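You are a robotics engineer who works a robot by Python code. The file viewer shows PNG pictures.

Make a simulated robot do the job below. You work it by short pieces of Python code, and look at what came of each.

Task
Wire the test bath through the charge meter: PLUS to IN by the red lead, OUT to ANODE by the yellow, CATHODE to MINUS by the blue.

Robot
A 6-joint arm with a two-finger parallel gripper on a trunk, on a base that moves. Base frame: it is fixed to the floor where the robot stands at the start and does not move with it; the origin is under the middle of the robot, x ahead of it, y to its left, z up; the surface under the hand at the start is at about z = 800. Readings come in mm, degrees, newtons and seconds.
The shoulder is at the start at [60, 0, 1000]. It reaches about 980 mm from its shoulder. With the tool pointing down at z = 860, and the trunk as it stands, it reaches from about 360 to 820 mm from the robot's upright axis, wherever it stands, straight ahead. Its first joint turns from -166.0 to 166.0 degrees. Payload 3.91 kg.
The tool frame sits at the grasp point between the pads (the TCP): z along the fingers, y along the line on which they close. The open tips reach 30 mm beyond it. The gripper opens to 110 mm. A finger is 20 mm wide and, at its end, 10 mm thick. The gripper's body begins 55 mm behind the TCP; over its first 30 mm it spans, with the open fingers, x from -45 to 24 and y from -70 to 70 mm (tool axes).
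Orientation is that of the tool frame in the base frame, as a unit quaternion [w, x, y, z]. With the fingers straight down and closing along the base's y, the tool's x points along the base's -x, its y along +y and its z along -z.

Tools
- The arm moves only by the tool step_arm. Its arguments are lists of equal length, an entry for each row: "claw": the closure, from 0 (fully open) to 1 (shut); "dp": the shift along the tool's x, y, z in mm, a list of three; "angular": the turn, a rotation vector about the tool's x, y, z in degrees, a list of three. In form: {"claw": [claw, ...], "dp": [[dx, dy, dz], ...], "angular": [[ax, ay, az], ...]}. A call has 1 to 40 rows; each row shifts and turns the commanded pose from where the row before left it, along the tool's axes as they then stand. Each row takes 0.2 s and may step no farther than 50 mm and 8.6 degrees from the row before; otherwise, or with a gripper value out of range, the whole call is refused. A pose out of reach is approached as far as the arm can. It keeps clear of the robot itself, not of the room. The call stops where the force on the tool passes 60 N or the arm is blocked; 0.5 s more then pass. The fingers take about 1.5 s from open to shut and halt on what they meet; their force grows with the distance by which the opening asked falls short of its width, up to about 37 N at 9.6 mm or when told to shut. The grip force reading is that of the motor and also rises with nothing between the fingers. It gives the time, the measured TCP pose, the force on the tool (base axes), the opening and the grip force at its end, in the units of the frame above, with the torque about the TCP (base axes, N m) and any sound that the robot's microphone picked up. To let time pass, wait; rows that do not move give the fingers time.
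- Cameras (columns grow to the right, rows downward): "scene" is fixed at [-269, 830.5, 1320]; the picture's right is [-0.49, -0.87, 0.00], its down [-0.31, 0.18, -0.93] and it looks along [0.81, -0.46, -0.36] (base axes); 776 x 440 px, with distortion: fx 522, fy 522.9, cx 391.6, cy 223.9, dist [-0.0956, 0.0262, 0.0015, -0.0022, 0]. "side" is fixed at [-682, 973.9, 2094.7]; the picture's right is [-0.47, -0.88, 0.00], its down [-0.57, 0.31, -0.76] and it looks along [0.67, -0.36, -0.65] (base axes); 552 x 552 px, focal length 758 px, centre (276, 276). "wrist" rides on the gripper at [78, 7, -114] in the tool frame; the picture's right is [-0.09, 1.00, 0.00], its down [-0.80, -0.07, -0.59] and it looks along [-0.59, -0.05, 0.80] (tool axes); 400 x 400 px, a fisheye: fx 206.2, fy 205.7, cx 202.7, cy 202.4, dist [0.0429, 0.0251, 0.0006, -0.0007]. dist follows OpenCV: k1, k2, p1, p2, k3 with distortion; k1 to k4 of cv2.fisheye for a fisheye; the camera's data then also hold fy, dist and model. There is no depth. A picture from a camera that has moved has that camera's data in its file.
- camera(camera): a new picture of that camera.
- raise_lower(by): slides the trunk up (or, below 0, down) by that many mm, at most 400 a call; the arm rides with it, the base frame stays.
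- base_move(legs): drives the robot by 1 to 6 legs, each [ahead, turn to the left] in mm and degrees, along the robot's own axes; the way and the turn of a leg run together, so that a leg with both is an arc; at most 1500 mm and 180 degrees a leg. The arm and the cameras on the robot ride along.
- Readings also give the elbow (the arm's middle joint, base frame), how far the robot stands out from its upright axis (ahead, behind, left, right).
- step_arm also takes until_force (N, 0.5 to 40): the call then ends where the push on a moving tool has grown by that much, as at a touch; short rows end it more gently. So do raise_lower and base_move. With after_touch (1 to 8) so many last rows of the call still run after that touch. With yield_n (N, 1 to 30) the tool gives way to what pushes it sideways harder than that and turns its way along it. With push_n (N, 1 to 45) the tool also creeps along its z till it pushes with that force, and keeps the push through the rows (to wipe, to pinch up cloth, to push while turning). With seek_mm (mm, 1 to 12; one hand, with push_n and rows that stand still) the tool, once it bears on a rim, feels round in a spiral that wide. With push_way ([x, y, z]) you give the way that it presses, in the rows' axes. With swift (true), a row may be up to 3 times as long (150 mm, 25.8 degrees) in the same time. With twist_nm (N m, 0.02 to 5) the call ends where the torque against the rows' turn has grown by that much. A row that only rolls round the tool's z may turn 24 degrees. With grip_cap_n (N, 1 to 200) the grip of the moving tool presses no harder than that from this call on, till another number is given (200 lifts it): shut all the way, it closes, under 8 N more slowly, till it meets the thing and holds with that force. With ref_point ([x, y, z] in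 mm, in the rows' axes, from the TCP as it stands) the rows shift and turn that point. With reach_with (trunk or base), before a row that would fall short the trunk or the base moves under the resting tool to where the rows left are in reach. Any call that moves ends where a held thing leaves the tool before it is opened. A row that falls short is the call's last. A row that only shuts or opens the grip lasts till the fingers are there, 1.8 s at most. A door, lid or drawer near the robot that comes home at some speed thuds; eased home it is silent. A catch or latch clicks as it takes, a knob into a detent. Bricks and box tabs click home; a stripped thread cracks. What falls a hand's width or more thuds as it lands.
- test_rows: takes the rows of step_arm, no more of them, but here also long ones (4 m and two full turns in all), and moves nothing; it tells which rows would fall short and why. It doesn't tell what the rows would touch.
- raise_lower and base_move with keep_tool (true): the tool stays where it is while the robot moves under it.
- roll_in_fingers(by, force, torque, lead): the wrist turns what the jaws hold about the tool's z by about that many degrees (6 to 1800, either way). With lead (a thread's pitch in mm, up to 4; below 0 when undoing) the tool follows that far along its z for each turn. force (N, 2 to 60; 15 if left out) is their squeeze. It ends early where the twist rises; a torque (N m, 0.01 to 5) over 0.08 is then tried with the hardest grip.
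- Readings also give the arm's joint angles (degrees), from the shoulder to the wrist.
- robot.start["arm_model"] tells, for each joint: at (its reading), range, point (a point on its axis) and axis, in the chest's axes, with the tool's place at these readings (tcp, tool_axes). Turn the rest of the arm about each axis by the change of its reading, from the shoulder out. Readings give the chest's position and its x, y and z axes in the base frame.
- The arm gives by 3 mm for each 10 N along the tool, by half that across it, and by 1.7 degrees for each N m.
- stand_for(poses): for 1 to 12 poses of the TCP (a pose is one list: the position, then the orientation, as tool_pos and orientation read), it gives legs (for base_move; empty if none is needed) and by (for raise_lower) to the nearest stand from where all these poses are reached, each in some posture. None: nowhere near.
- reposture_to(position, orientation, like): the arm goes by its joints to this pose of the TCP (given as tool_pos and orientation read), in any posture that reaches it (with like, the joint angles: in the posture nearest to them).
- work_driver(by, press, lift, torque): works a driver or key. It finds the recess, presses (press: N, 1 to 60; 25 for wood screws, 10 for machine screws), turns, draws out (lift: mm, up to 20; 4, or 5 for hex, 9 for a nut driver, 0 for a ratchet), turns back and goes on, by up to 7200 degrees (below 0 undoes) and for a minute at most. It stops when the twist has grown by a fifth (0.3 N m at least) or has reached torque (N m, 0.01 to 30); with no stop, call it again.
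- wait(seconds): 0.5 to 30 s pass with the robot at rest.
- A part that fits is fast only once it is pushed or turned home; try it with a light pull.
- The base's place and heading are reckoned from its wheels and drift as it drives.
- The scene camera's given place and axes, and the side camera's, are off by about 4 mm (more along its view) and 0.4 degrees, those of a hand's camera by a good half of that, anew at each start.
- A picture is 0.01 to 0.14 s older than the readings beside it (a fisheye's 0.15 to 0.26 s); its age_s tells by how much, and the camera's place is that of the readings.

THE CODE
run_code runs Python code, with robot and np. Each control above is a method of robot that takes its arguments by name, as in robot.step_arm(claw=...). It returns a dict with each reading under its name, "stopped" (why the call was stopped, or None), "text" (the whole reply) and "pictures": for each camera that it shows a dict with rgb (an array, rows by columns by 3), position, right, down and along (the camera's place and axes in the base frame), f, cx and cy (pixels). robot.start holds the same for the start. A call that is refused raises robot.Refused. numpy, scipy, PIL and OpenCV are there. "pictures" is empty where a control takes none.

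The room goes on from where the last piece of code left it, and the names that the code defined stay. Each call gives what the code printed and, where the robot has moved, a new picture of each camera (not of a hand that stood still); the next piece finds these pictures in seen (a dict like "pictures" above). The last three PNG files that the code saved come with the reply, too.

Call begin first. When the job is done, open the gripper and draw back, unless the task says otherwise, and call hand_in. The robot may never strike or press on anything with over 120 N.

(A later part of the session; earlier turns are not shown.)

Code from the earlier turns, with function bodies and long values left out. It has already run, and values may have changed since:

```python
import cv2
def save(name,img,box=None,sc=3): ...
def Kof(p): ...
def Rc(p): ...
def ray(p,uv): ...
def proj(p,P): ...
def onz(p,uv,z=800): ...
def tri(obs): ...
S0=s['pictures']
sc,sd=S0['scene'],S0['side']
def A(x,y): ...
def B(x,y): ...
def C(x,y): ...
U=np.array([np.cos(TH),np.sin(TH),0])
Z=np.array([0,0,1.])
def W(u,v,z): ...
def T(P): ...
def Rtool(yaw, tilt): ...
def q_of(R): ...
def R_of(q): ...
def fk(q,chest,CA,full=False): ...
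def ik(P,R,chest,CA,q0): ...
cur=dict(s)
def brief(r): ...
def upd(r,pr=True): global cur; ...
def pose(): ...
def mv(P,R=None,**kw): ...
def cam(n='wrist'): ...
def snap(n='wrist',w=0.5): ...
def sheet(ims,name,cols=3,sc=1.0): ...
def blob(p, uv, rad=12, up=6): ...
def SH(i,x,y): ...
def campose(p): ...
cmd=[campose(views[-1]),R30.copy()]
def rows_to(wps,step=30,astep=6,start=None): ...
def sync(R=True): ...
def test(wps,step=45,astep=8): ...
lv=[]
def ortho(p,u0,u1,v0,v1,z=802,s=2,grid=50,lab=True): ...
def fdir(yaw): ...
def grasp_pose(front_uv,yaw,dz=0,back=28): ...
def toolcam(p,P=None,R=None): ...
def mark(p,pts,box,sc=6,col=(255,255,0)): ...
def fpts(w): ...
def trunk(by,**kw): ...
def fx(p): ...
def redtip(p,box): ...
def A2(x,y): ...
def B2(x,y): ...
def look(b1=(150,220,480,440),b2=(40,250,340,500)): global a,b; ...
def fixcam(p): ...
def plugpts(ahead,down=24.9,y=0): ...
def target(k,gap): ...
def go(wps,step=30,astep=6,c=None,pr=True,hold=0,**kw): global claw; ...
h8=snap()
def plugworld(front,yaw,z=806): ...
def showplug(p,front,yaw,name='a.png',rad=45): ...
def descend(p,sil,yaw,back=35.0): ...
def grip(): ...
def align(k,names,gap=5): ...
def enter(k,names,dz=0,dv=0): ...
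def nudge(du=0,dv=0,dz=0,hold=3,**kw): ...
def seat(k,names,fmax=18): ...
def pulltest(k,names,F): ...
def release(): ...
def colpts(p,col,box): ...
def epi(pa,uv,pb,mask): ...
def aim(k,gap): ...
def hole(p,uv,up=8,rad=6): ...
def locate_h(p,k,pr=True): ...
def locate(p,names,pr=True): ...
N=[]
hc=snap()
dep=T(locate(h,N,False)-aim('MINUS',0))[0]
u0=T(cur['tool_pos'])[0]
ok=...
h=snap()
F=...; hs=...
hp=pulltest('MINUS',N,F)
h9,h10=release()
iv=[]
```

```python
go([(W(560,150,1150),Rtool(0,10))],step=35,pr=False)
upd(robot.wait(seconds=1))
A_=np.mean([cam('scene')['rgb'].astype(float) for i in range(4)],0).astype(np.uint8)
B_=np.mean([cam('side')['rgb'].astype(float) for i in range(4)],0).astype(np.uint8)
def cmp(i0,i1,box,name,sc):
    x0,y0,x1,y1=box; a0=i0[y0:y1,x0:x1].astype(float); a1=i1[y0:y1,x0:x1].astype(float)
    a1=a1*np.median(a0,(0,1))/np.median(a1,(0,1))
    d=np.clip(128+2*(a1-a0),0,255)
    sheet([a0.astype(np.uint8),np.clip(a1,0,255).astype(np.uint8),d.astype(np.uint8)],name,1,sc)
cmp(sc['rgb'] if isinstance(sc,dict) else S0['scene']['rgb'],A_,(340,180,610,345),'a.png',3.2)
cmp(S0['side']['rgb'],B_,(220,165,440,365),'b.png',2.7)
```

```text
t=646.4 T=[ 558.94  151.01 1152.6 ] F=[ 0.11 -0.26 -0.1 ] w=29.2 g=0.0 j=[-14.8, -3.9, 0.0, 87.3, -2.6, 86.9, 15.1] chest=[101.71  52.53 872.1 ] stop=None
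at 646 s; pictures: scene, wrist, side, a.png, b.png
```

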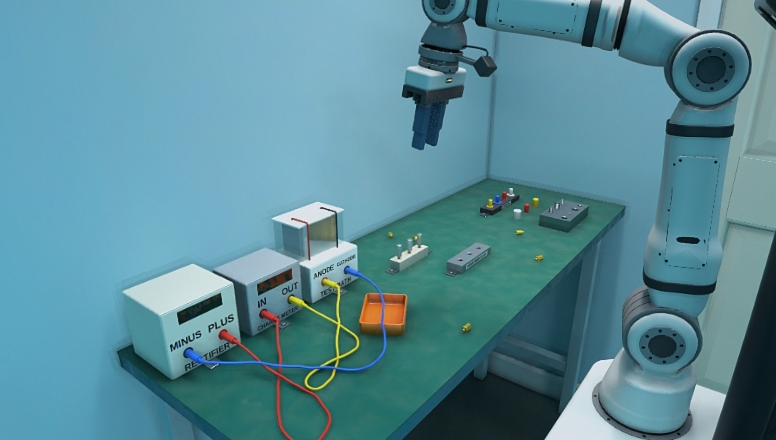

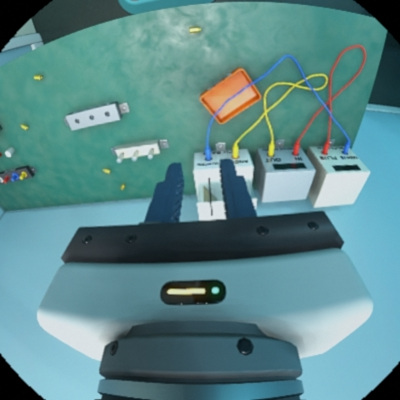

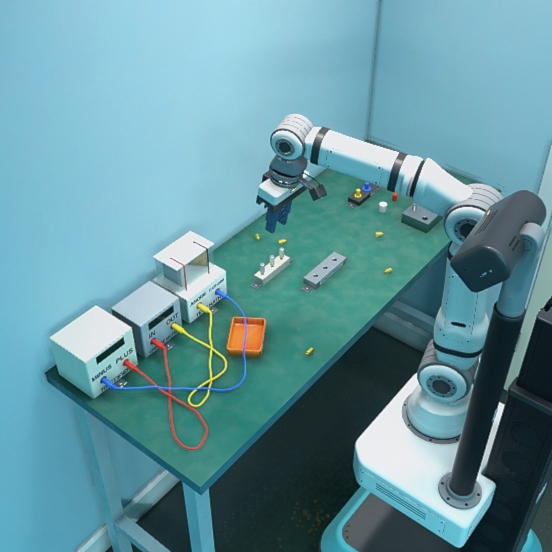

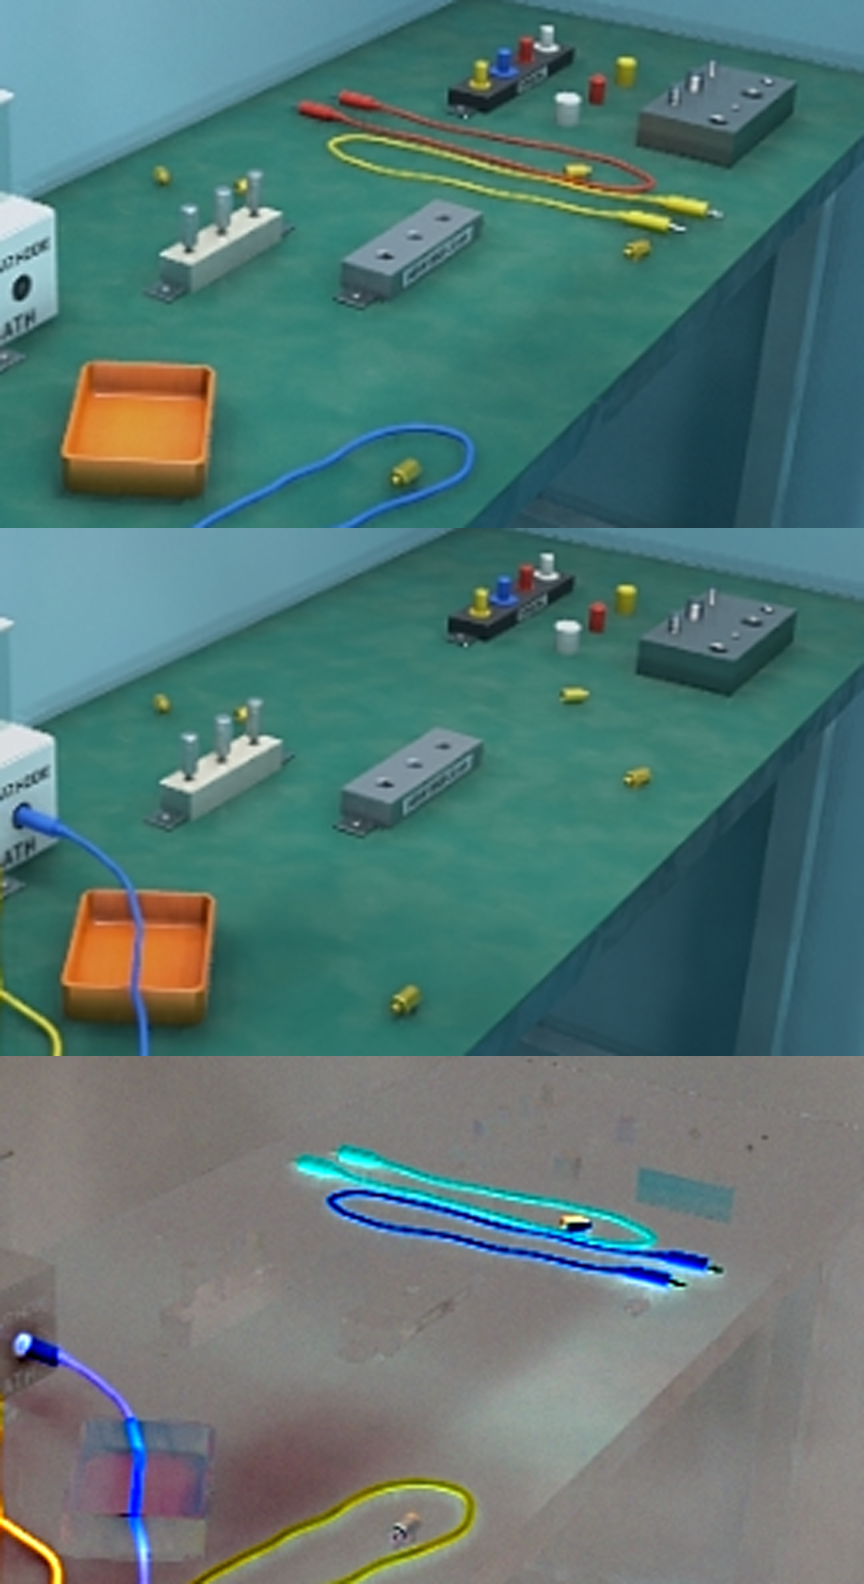

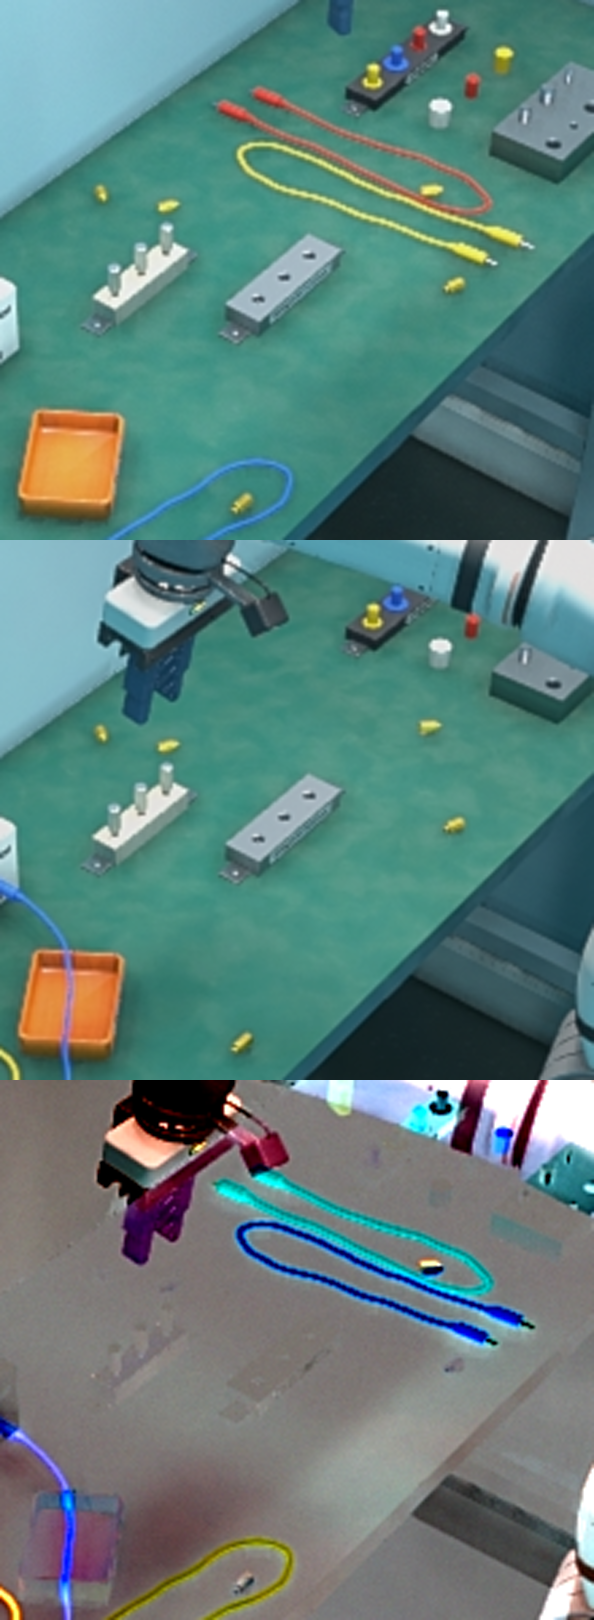

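```python
def ycent(p,img,X,rad=9,excl=None):
    c=proj(p,X); x0,y0=int(c[0])-rad,int(c[1])-rad
    im=cv2.resize(img[y0:y0+2*rad+1,x0:x0+2*rad+1].astype(np.float32),None,fx=8,fy=8,interpolation=cv2.INTER_CUBIC)
    return im,(x0,y0)
X=W(583,-328,805)
ims=[]
for p,i0,i1 in [(fx(S0['scene']),S0['scene']['rgb'],A_),(fx(S0['side']),S0['side']['rgb'],B_)]:
    for im in (i0,i1):
        q=dict(p);q['rgb']=im; ims.append(ortho(q,550,620,-365,-295,z=805,s=6,grid=10))
sheet(ims,'a.png',4)
# close views of it from several sides
so=[]
go([(W(600,-150,1000),Rtool(0,10)),(W(600,-328,900),Rtool(0,10))],step=35,pr=False); so.append(snap())
go([(W(585,-330,870),Rtool(-45,5))],step=20,pr=False); so.append(snap())
sheet([ortho(fixcam(p),555,615,-360,-300,z=805,s=8,grid=10) for p in (lv[0],lv[1],so[0],so[1])],'b.png',4)
```

```text
at 653 s; pictures: scene, wrist, side, a.png, b.png
```

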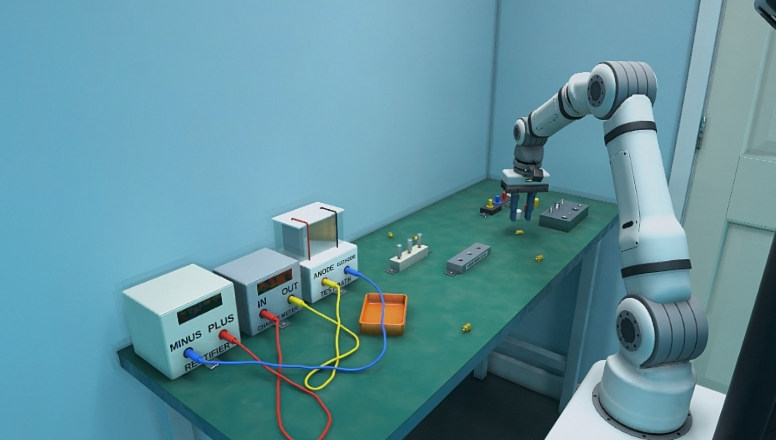

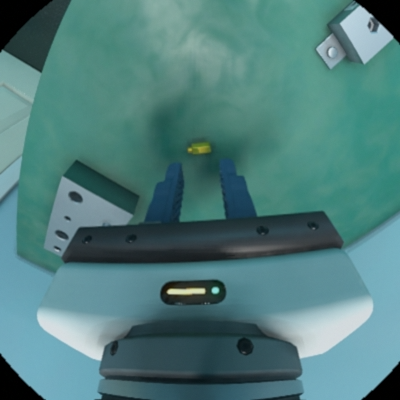

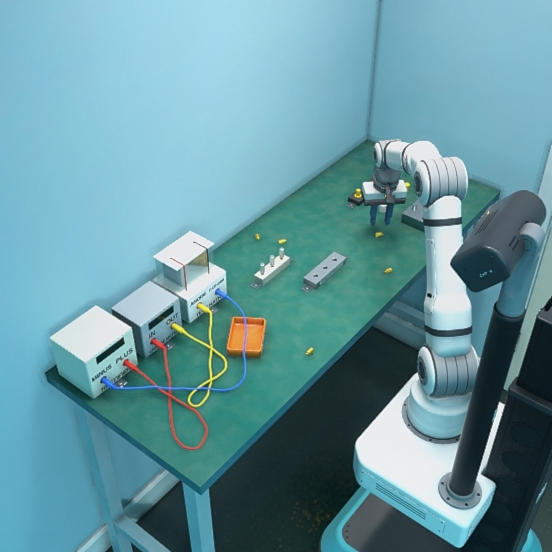

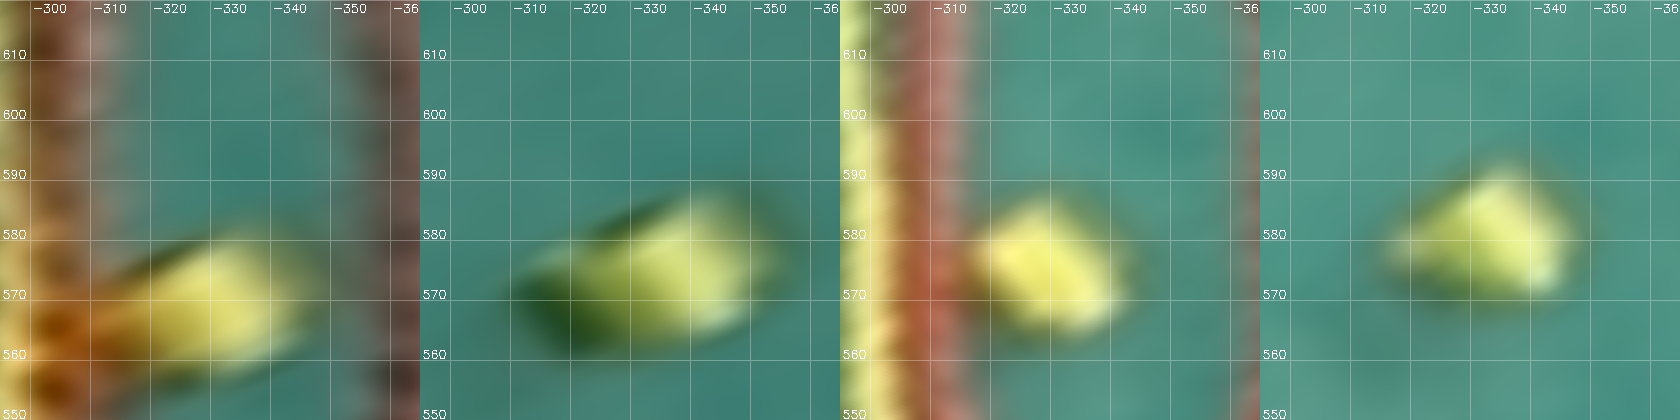

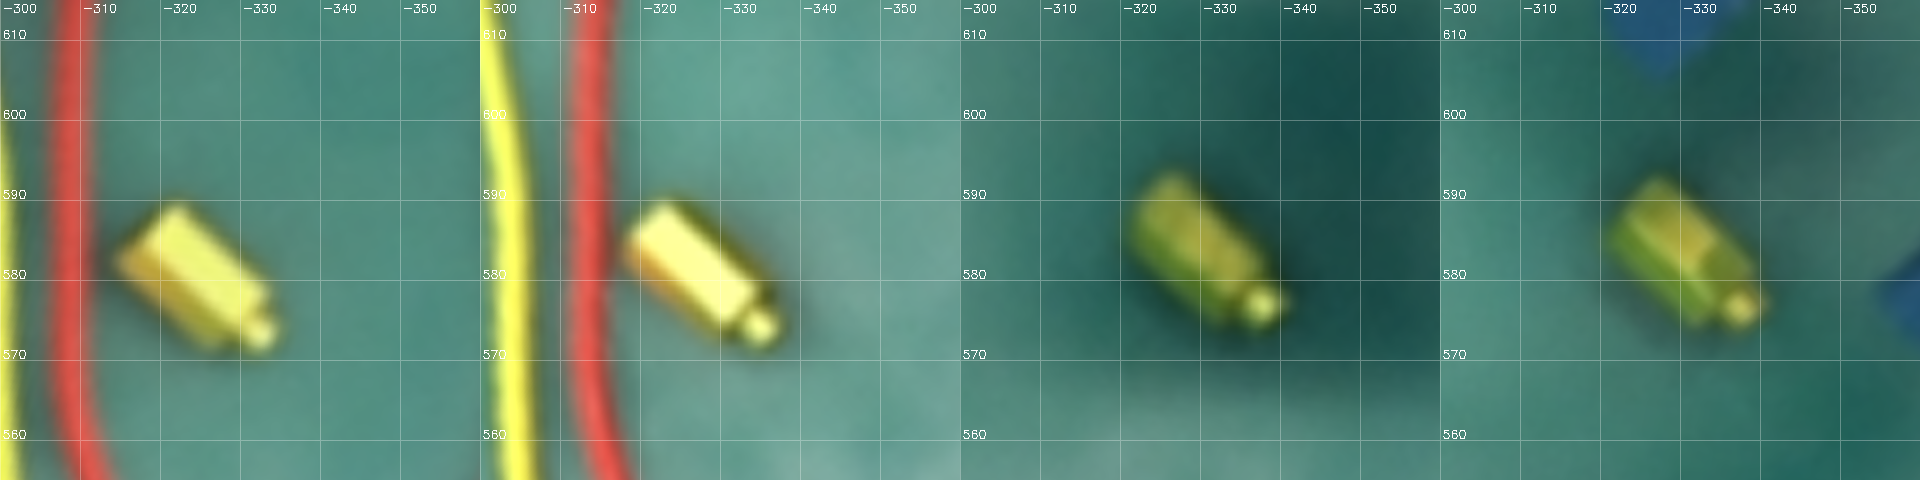

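```python
print(T(cmd[0]))
p=snap()
ims=[ortho(q,555,610,-355,-300,z=805,s=8,grid=10) for q in (lv[0],lv[1],p)]
sheet(ims,'a.png',3,1)
save('b.png',p['rgb'],(0,0,400,400),2)
```

```text
[ 585. -330.  870.]
at 654 s; pictures: scene, wrist, side, a.png, b.png
```

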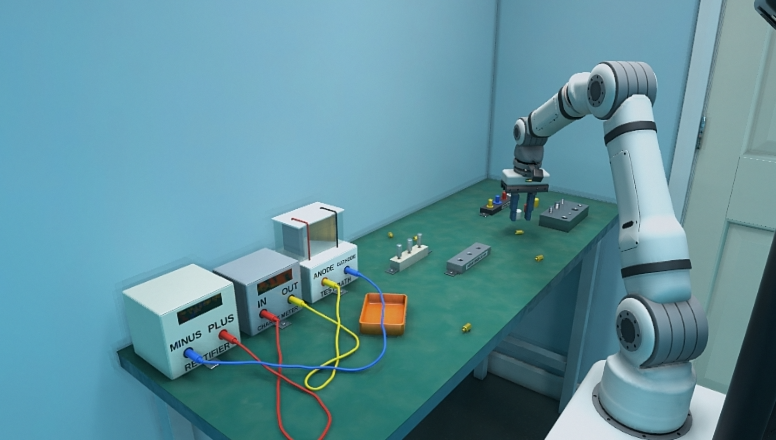

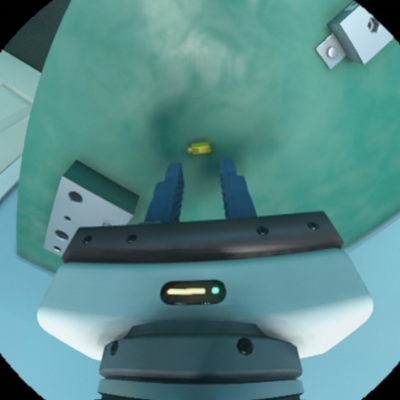

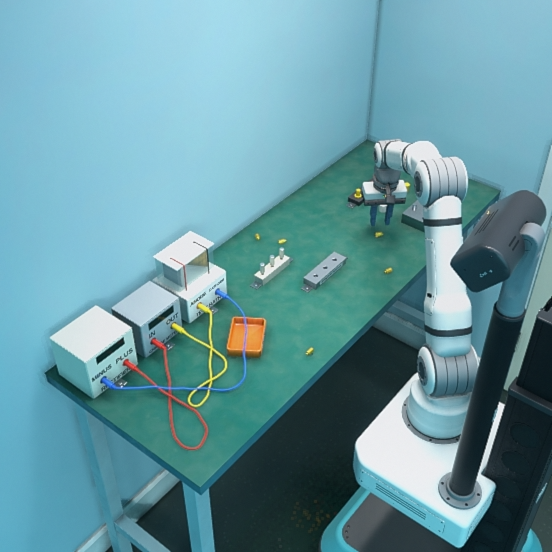

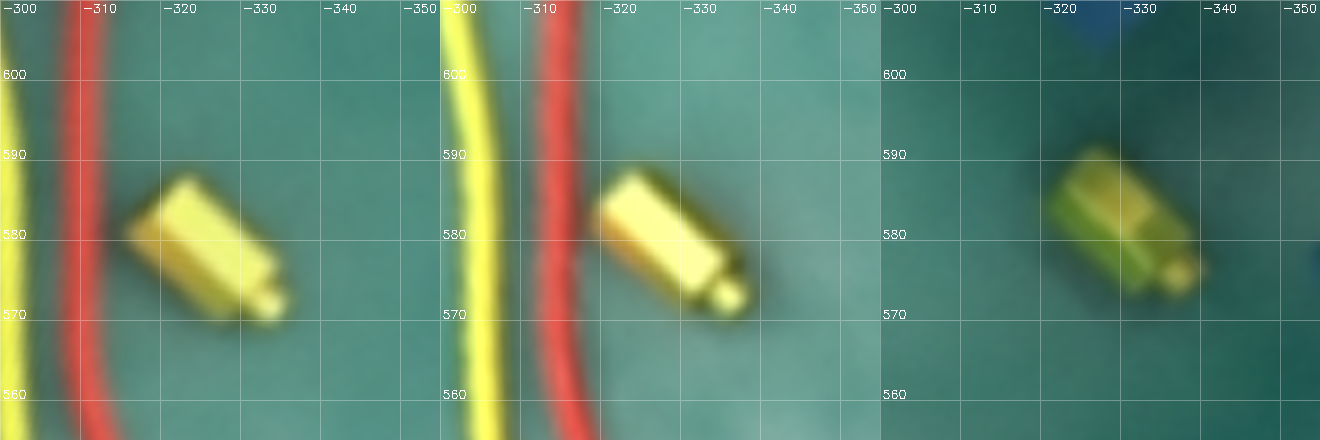

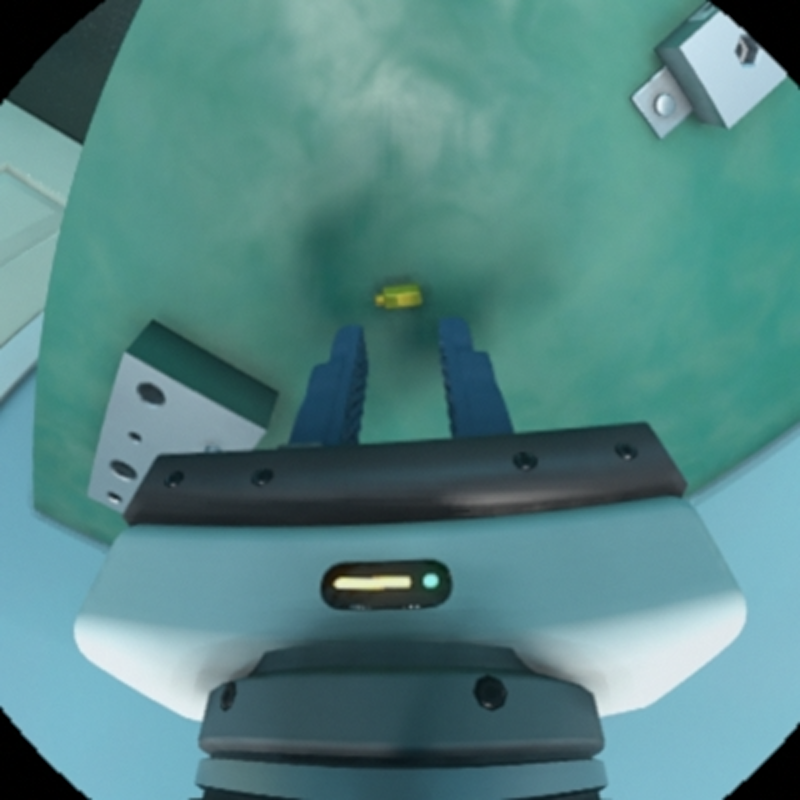

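```python
f45=np.array([0.70,-0.714])
c0=np.array([584,-330.])+2.5*f45
go([(W(c0[0],c0[1],862),Rtool(-45.5,0))],c=0.99,hold=6,grip_cap_n=10)
go([(W(c0[0],c0[1],847),None)],step=5,hold=2,until_force=3)
p=snap(); pre=p
print(T(p['P']))
sheet([ortho(p,555,610,-355,-300,z=805,s=8,grid=10)],'a.png',1,1)
save('b.png',p['rgb'],(140,110,260,230),6)
```

```text
t=655.6 T=[ 583.64 -331.83  860.3 ] F=[-0.13 -0.05 -0.8 ] w=0.1 g=0.1 j=[42.8, 28.7, 0.0, 88.9, 0.0, 62.3, 3.2] chest=[101.77  52.4  872.1 ] stop=None err [-2.11 -0.04 -1.7 ] [-0.04 -0.22  0.1 ]
   >> ['mean force: [-0.02, 0.0, 0.19]']
t=656.7 T=[ 584.19 -332.06  847.4 ] F=[0.42 0.47 1.2 ] w=0.1 g=0.0 j=[42.8, 29.4, 0.0, 90.0, 0.0, 60.4, 3.2] chest=[101.71  52.53 872.1 ] stop=None err [-1.56 -0.28  0.4 ] [-0.04 -0.22  0.23]
   >> ['mean force: [-0.19, -0.06, 0.04]']
[ 584.23 -331.97  847.5 ]
at 657 s; pictures: scene, wrist, side, a.png, b.png
```

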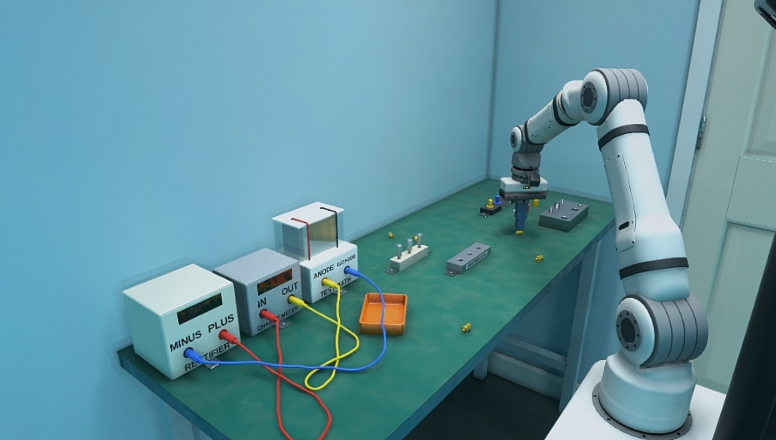

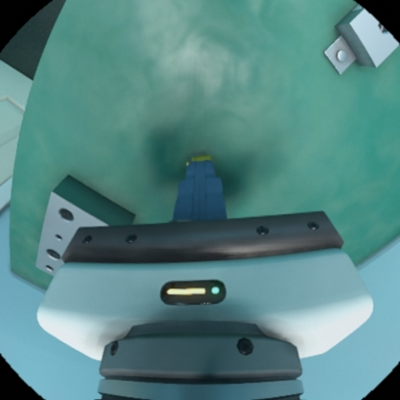

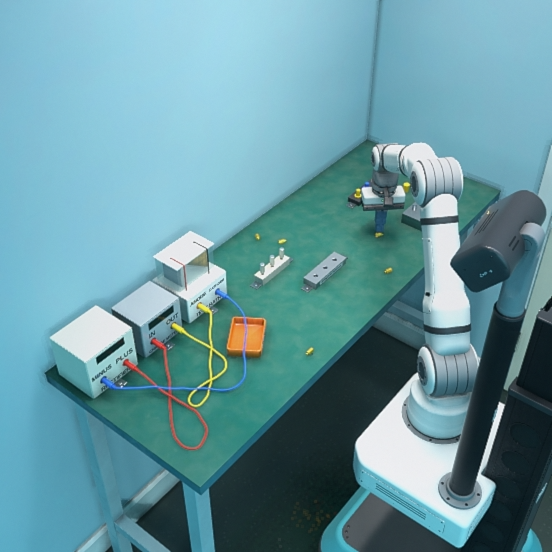

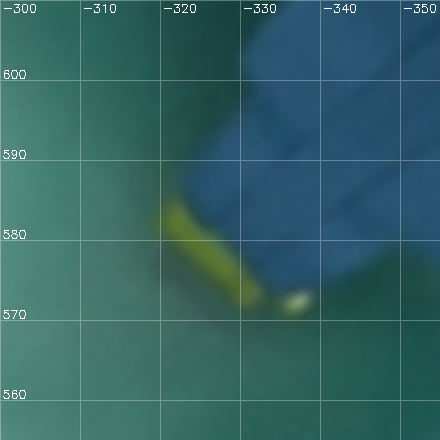

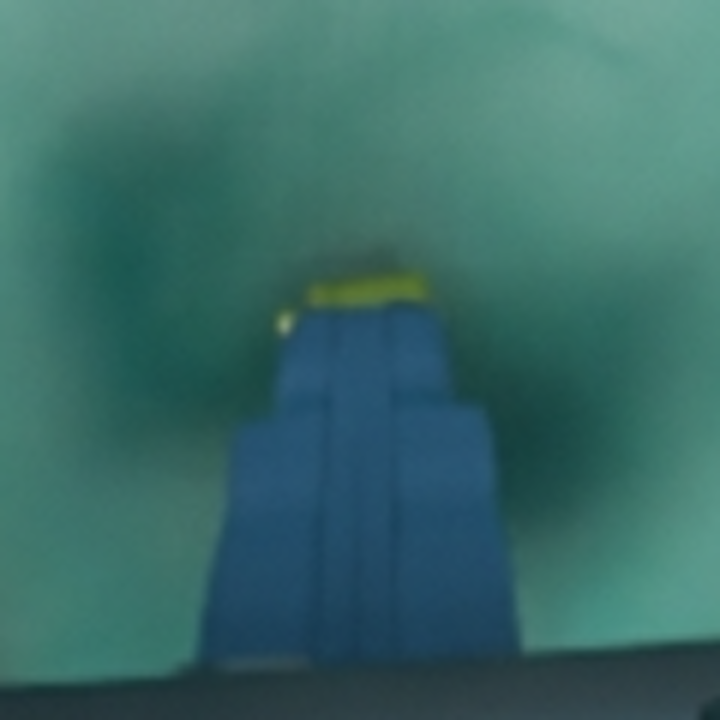

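```python
F=nudge(0,0,-4,hold=3)
for i in range(14):
    F=nudge(0,0,-0.6,hold=4)
    if F[2]>1.6: break
p=snap()
save('b.png',p['rgb'],(140,110,260,230),6)
```

```text
d=(0.0,0.0,-4.0) T=[ 585.18 -331.28  843.8 ] F=[-0.11 -0.13 -0.05] w=0.1  
   d=(0.0,0.0,-0.6) T=[ 585.45 -331.4   843.3 ] F=[ 0.11  0.03 -0.03] w=0.1  
   d=(0.0,0.0,-0.6) T=[ 585.45 -331.4   843.4 ] F=[0.08 0.22 0.22] w=0.1  
   d=(0.0,0.0,-0.6) T=[ 583.62 -332.14  842.9 ] F=[ 0.35  0.   -0.11] w=0.1  
   d=(0.0,0.0,-0.6) T=[ 583.06 -331.91  842.6 ] F=[0.3  0.25 0.01] w=0.1  
   d=(0.0,0.0,-0.6) T=[ 583.68 -330.97  840.9 ] F=[-0.29  0.07  0.21] w=0.1  
   d=(0.0,0.0,-0.6) T=[ 583.68 -330.97  840.9 ] F=[ 0.   -0.23 -0.15] w=0.1  
   d=(0.0,0.0,-0.6) T=[ 583.56 -331.25  840.5 ] F=[-0.16 -0.15  0.27] w=0.1  
   d=(0.0,0.0,-0.6) T=[ 583.56 -331.25  840.4 ] F=[ 0.06 -0.19  0.17] w=0.1  
   d=(0.0,0.0,-0.6) T=[ 583.52 -331.34  840.4 ] F=[-0.48  0.18  2.82] w=0.1
at 669 s; pictures: scene, wrist, side, b.png
```

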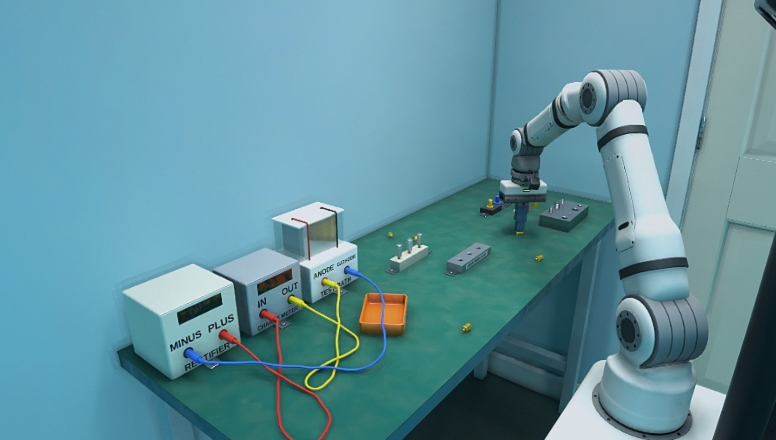

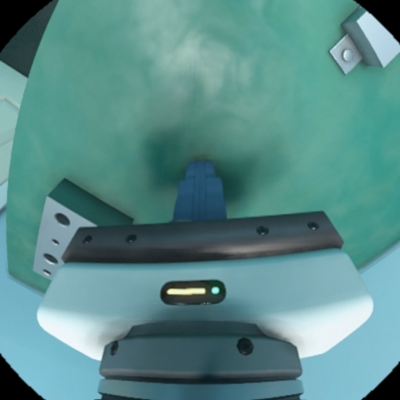

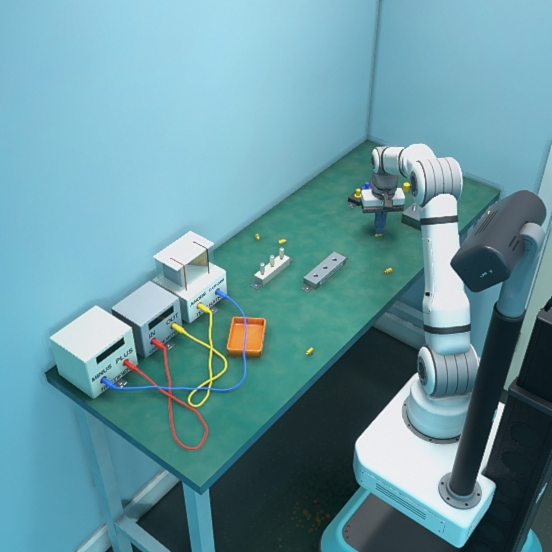

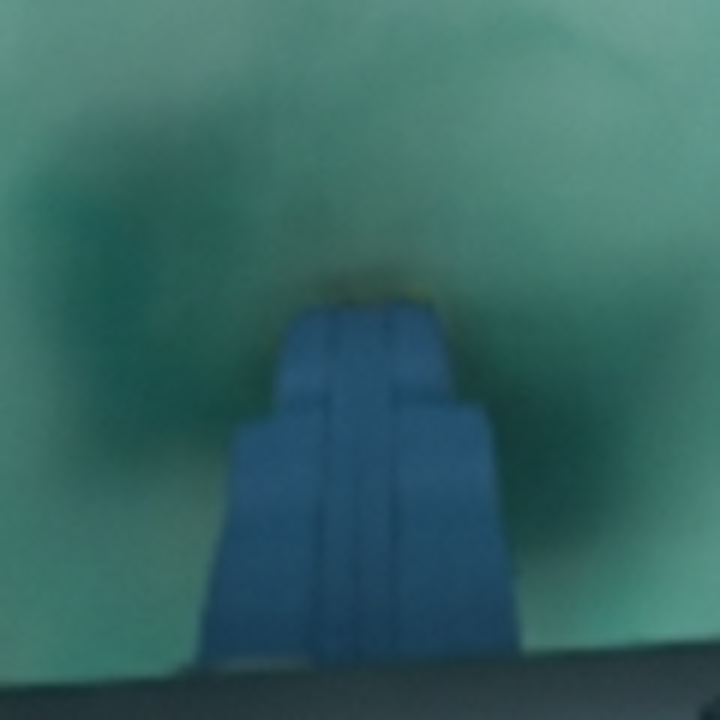

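```python
P0=T(pose()[0]); log=[]
for i in range(14):
    F=nudge(-f45[0],-f45[1],0,hold=3)
    Pn=T(pose()[0]); s=-(Pn-P0)[:2]@f45; log.append((s,Pn[2],-F[:2]@f45,F[2]))
    if F[2]>14 or s>7: break
print(np.round(log,2))
p=snap()
save('b.png',p['rgb'],(140,110,260,230),6)
```

```text
d=(-0.7,0.7,0.0) T=[ 583.42 -331.08  840.5 ] F=[ 0.9  -1.13  2.95] w=0.1  
   d=(-0.7,0.7,0.0) T=[ 582.72 -330.67  840.5 ] F=[ 1.05 -1.7   4.02] w=0.1  
   d=(-0.7,0.7,0.0) T=[ 582.39 -330.43  839.9 ] F=[ 0.7  -1.78  5.69] w=0.1  
   d=(-0.7,0.7,0.0) T=[ 582.19 -330.12  840.  ] F=[ 0.64 -1.33  5.42] w=0.1  
   d=(-0.7,0.7,0.0) T=[ 580.36 -327.28  840.8 ] F=[-0.3  -0.98  5.28] w=0.1  
   d=(-0.7,0.7,0.0) T=[ 579.75 -327.68  840.4 ] F=[ 0.2  -0.2   7.06] w=0.1  
   d=(-0.7,0.7,0.0) T=[ 577.05 -326.64  840.7 ] F=[-1.92  0.01  6.96] w=0.1  
[[  0.26 840.5   -1.44   2.95]
 [  1.04 840.5   -1.95   4.02]
 [  1.45 839.9   -1.76   5.69]
 [  1.8  840.    -1.4    5.42]
 [  5.11 840.8   -0.49   5.28]
 [  5.25 840.4   -0.28   7.06]
 [  7.89 840.7    1.35   6.96]]
at 676 s; pictures: scene, wrist, side, b.png
```

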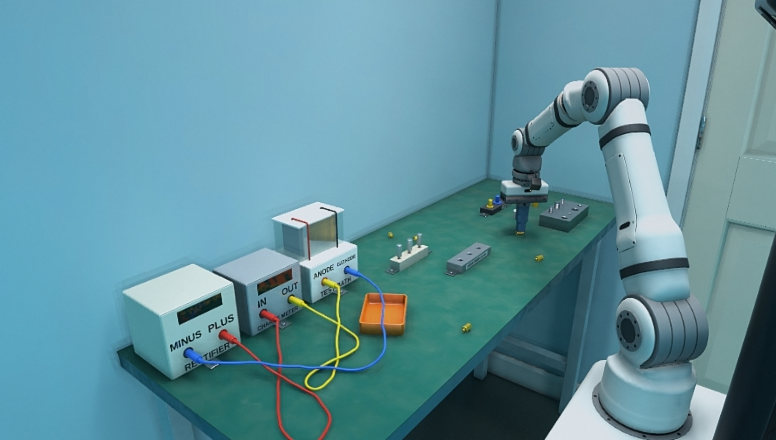

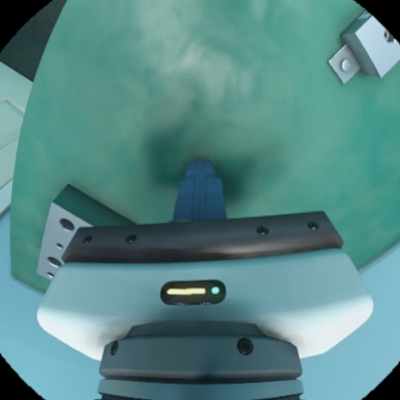

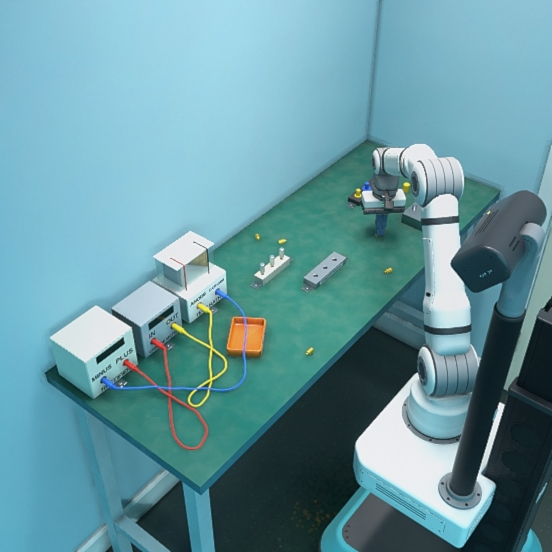

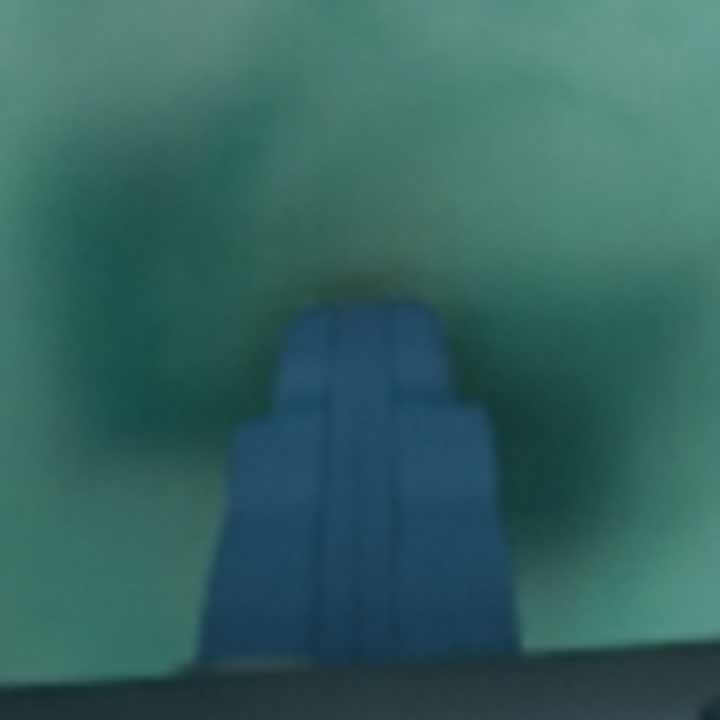

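```python
for i in range(2):
    F=nudge(-f45[0],-f45[1],0.3,hold=3)
    Pn=T(pose()[0]); print(-(Pn-P0)[:2]@f45,-F[:2]@f45/F[2])
nudge(0,0,4,hold=2)
go([(cmd[0]+W(0,0,20),None)],step=6)
go([(W(585,-330,870),Rtool(-45,5))],c=0.74,hold=5)
p=snap(); post=p
print(S0.keys())
ims=[ortho(q,555,610,-355,-300,z=805,s=8,grid=10) for q in (lv[0],lv[1],p)]
sheet(ims,'a.png',3,1)
sc=cam('scene'); sd=cam('side')
def crop(i,b,s): return cv2.resize(i[b[1]:b[3],b[0]:b[2]],None,fx=s,fy=s,interpolation=cv2.INTER_CUBIC)
g=lambda d: d['rgb'] if isinstance(d,dict) else d
sheet([crop(g(S0['scene']),(500,220,550,270),8),crop(sc['rgb'],(500,220,550,270),8),crop(g(S0['side']),(355,225,405,275),8),crop(sd['rgb'],(355,225,405,275),8)],'b.png',2,1)
```

```text
d=(-0.7,0.7,0.3) T=[ 577.92 -325.6   841.  ] F=[-1.21  0.25  4.8 ] w=0.1  
8.022241025179444 0.21357103748329748
   d=(-0.7,0.7,0.3) T=[ 577.08 -324.26  842.1 ] F=[-0.79  0.69  3.08] w=0.1  
9.567932883165273 0.3408980149504842
   d=(0.0,0.0,4.0) T=[ 578.41 -325.48  843.1 ] F=[-0.25  0.15  0.16] w=0.1  
t=679.8 T=[ 578.43 -325.16  864.  ] F=[-0.    0.76 -0.3 ] w=0.1 g=0.0 j=[42.7, 27.4, 0.0, 90.9, 0.0, 61.7, 3.3] chest=[101.67  52.44 872.1 ] stop=None err [-1.02  0.2   1.8 ] [-0.02 -0.11  0.23]
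t=681.0 T=[ 582.65 -329.56  870.7 ] F=[ 0.13  0.05 -0.2 ] w=29.0 g=0.0 j=[42.6, 25.5, 0.0, 92.7, -0.4, 56.7, 3.1] chest=[101.67  52.44 872.1 ] stop=None err [-2.35  0.44  0.7 ] [ 0.08 -0.04  0.28]
   >> ['mean force: [-0.16, -0.27, 0.14]']
dict_keys(['scene', 'wrist', 'side'])
at 682 s; pictures: scene, wrist, side, a.png, b.png
```

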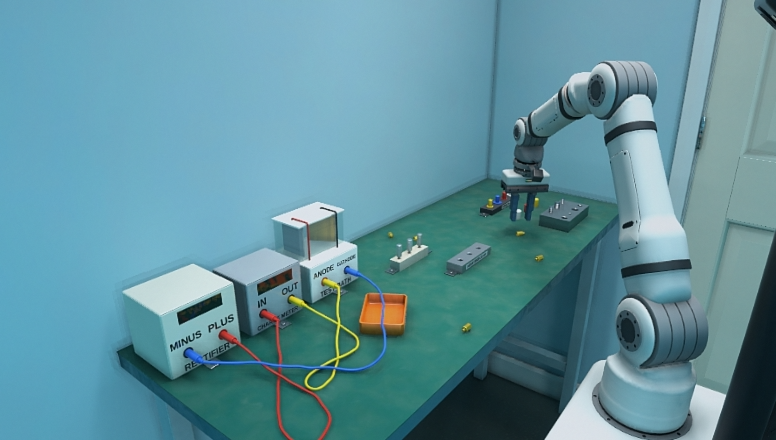

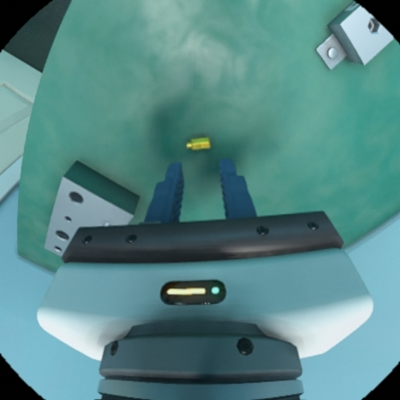

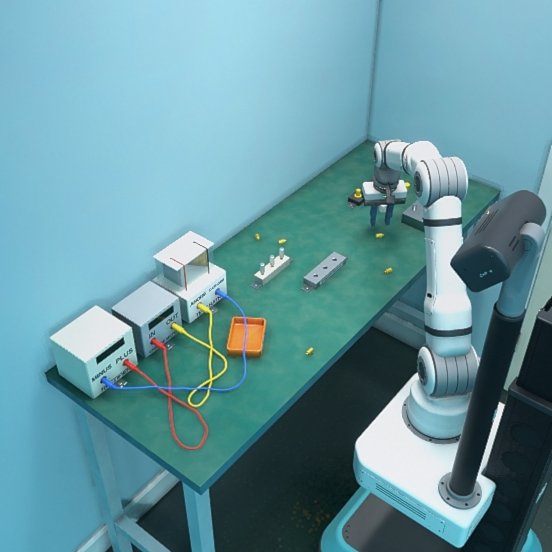

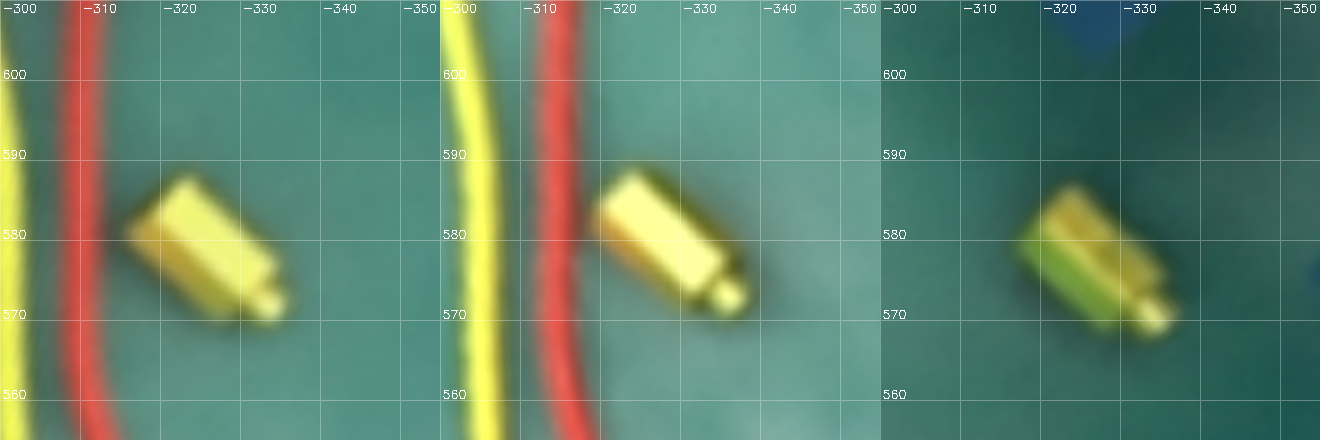

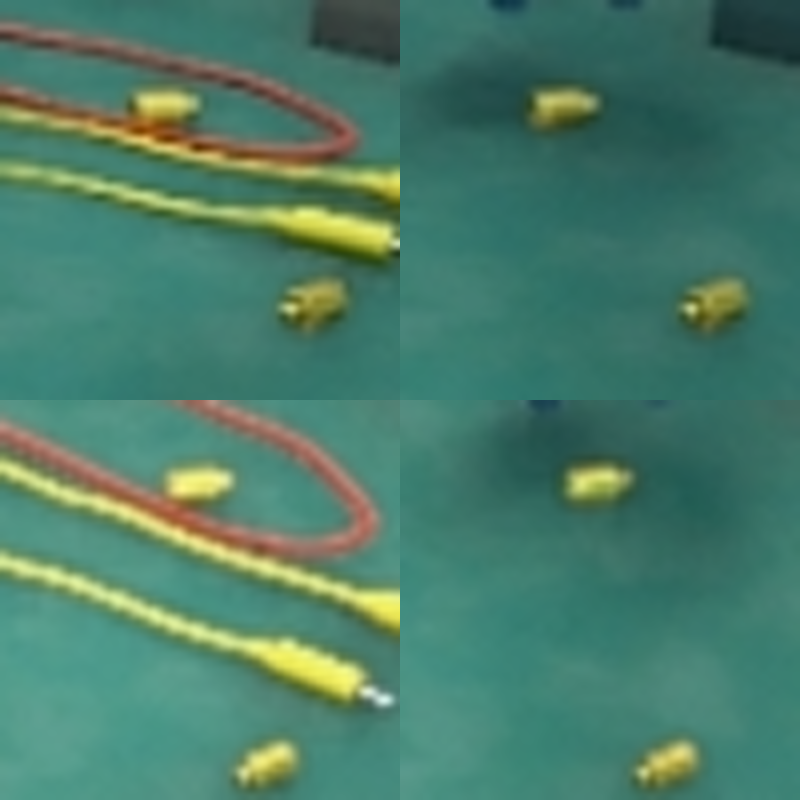

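```python
go([(W(585,-330,1000),Rtool(-45,5))],step=25)
print(test([(W(520,0,1150),Rtool(0,0))]))
go([(W(520,-100,1150),Rtool(-10,0))],step=30,c=0,hold=5,grip_cap_n=200)
upd(robot.wait(seconds=3),False)
sc=cam('scene'); sd=cam('side')
save('a.png',sc['rgb'],(110,190,430,440),4)
cmp(g(S0['side']),sd['rgb'],(30,130,520,500),'b.png',1.3)
```

```text
t=683.2 T=[ 583.25 -329.16 1001.3 ] F=[ 0.17 -0.62 -0.2 ] w=29.0 g=0.1 j=[42.6, 21.1, 0.0, 78.8, -0.4, 75.1, 3.0] chest=[101.8   52.49 872.1 ] stop=None err [-1.75  0.84  1.3 ] [ 0.08 -0.04  0.28]
every row is in reach
None
t=686.4 T=[ 517.58  -97.16 1152.  ] F=[-0.22 -0.01 -0.7 ] w=109.8 g=0.1 j=[23.4, -2.2, 0.0, 85.0, 0.0, 96.9, -13.0] chest=[101.67  52.44 872.1 ] stop=None err [-2.42  2.84  2.  ] [ 0.01 -0.11  0.03]
   >> ['mean force: [0.01, 0.35, 0.18]']
at 689 s; pictures: scene, wrist, side, a.png, b.png
```

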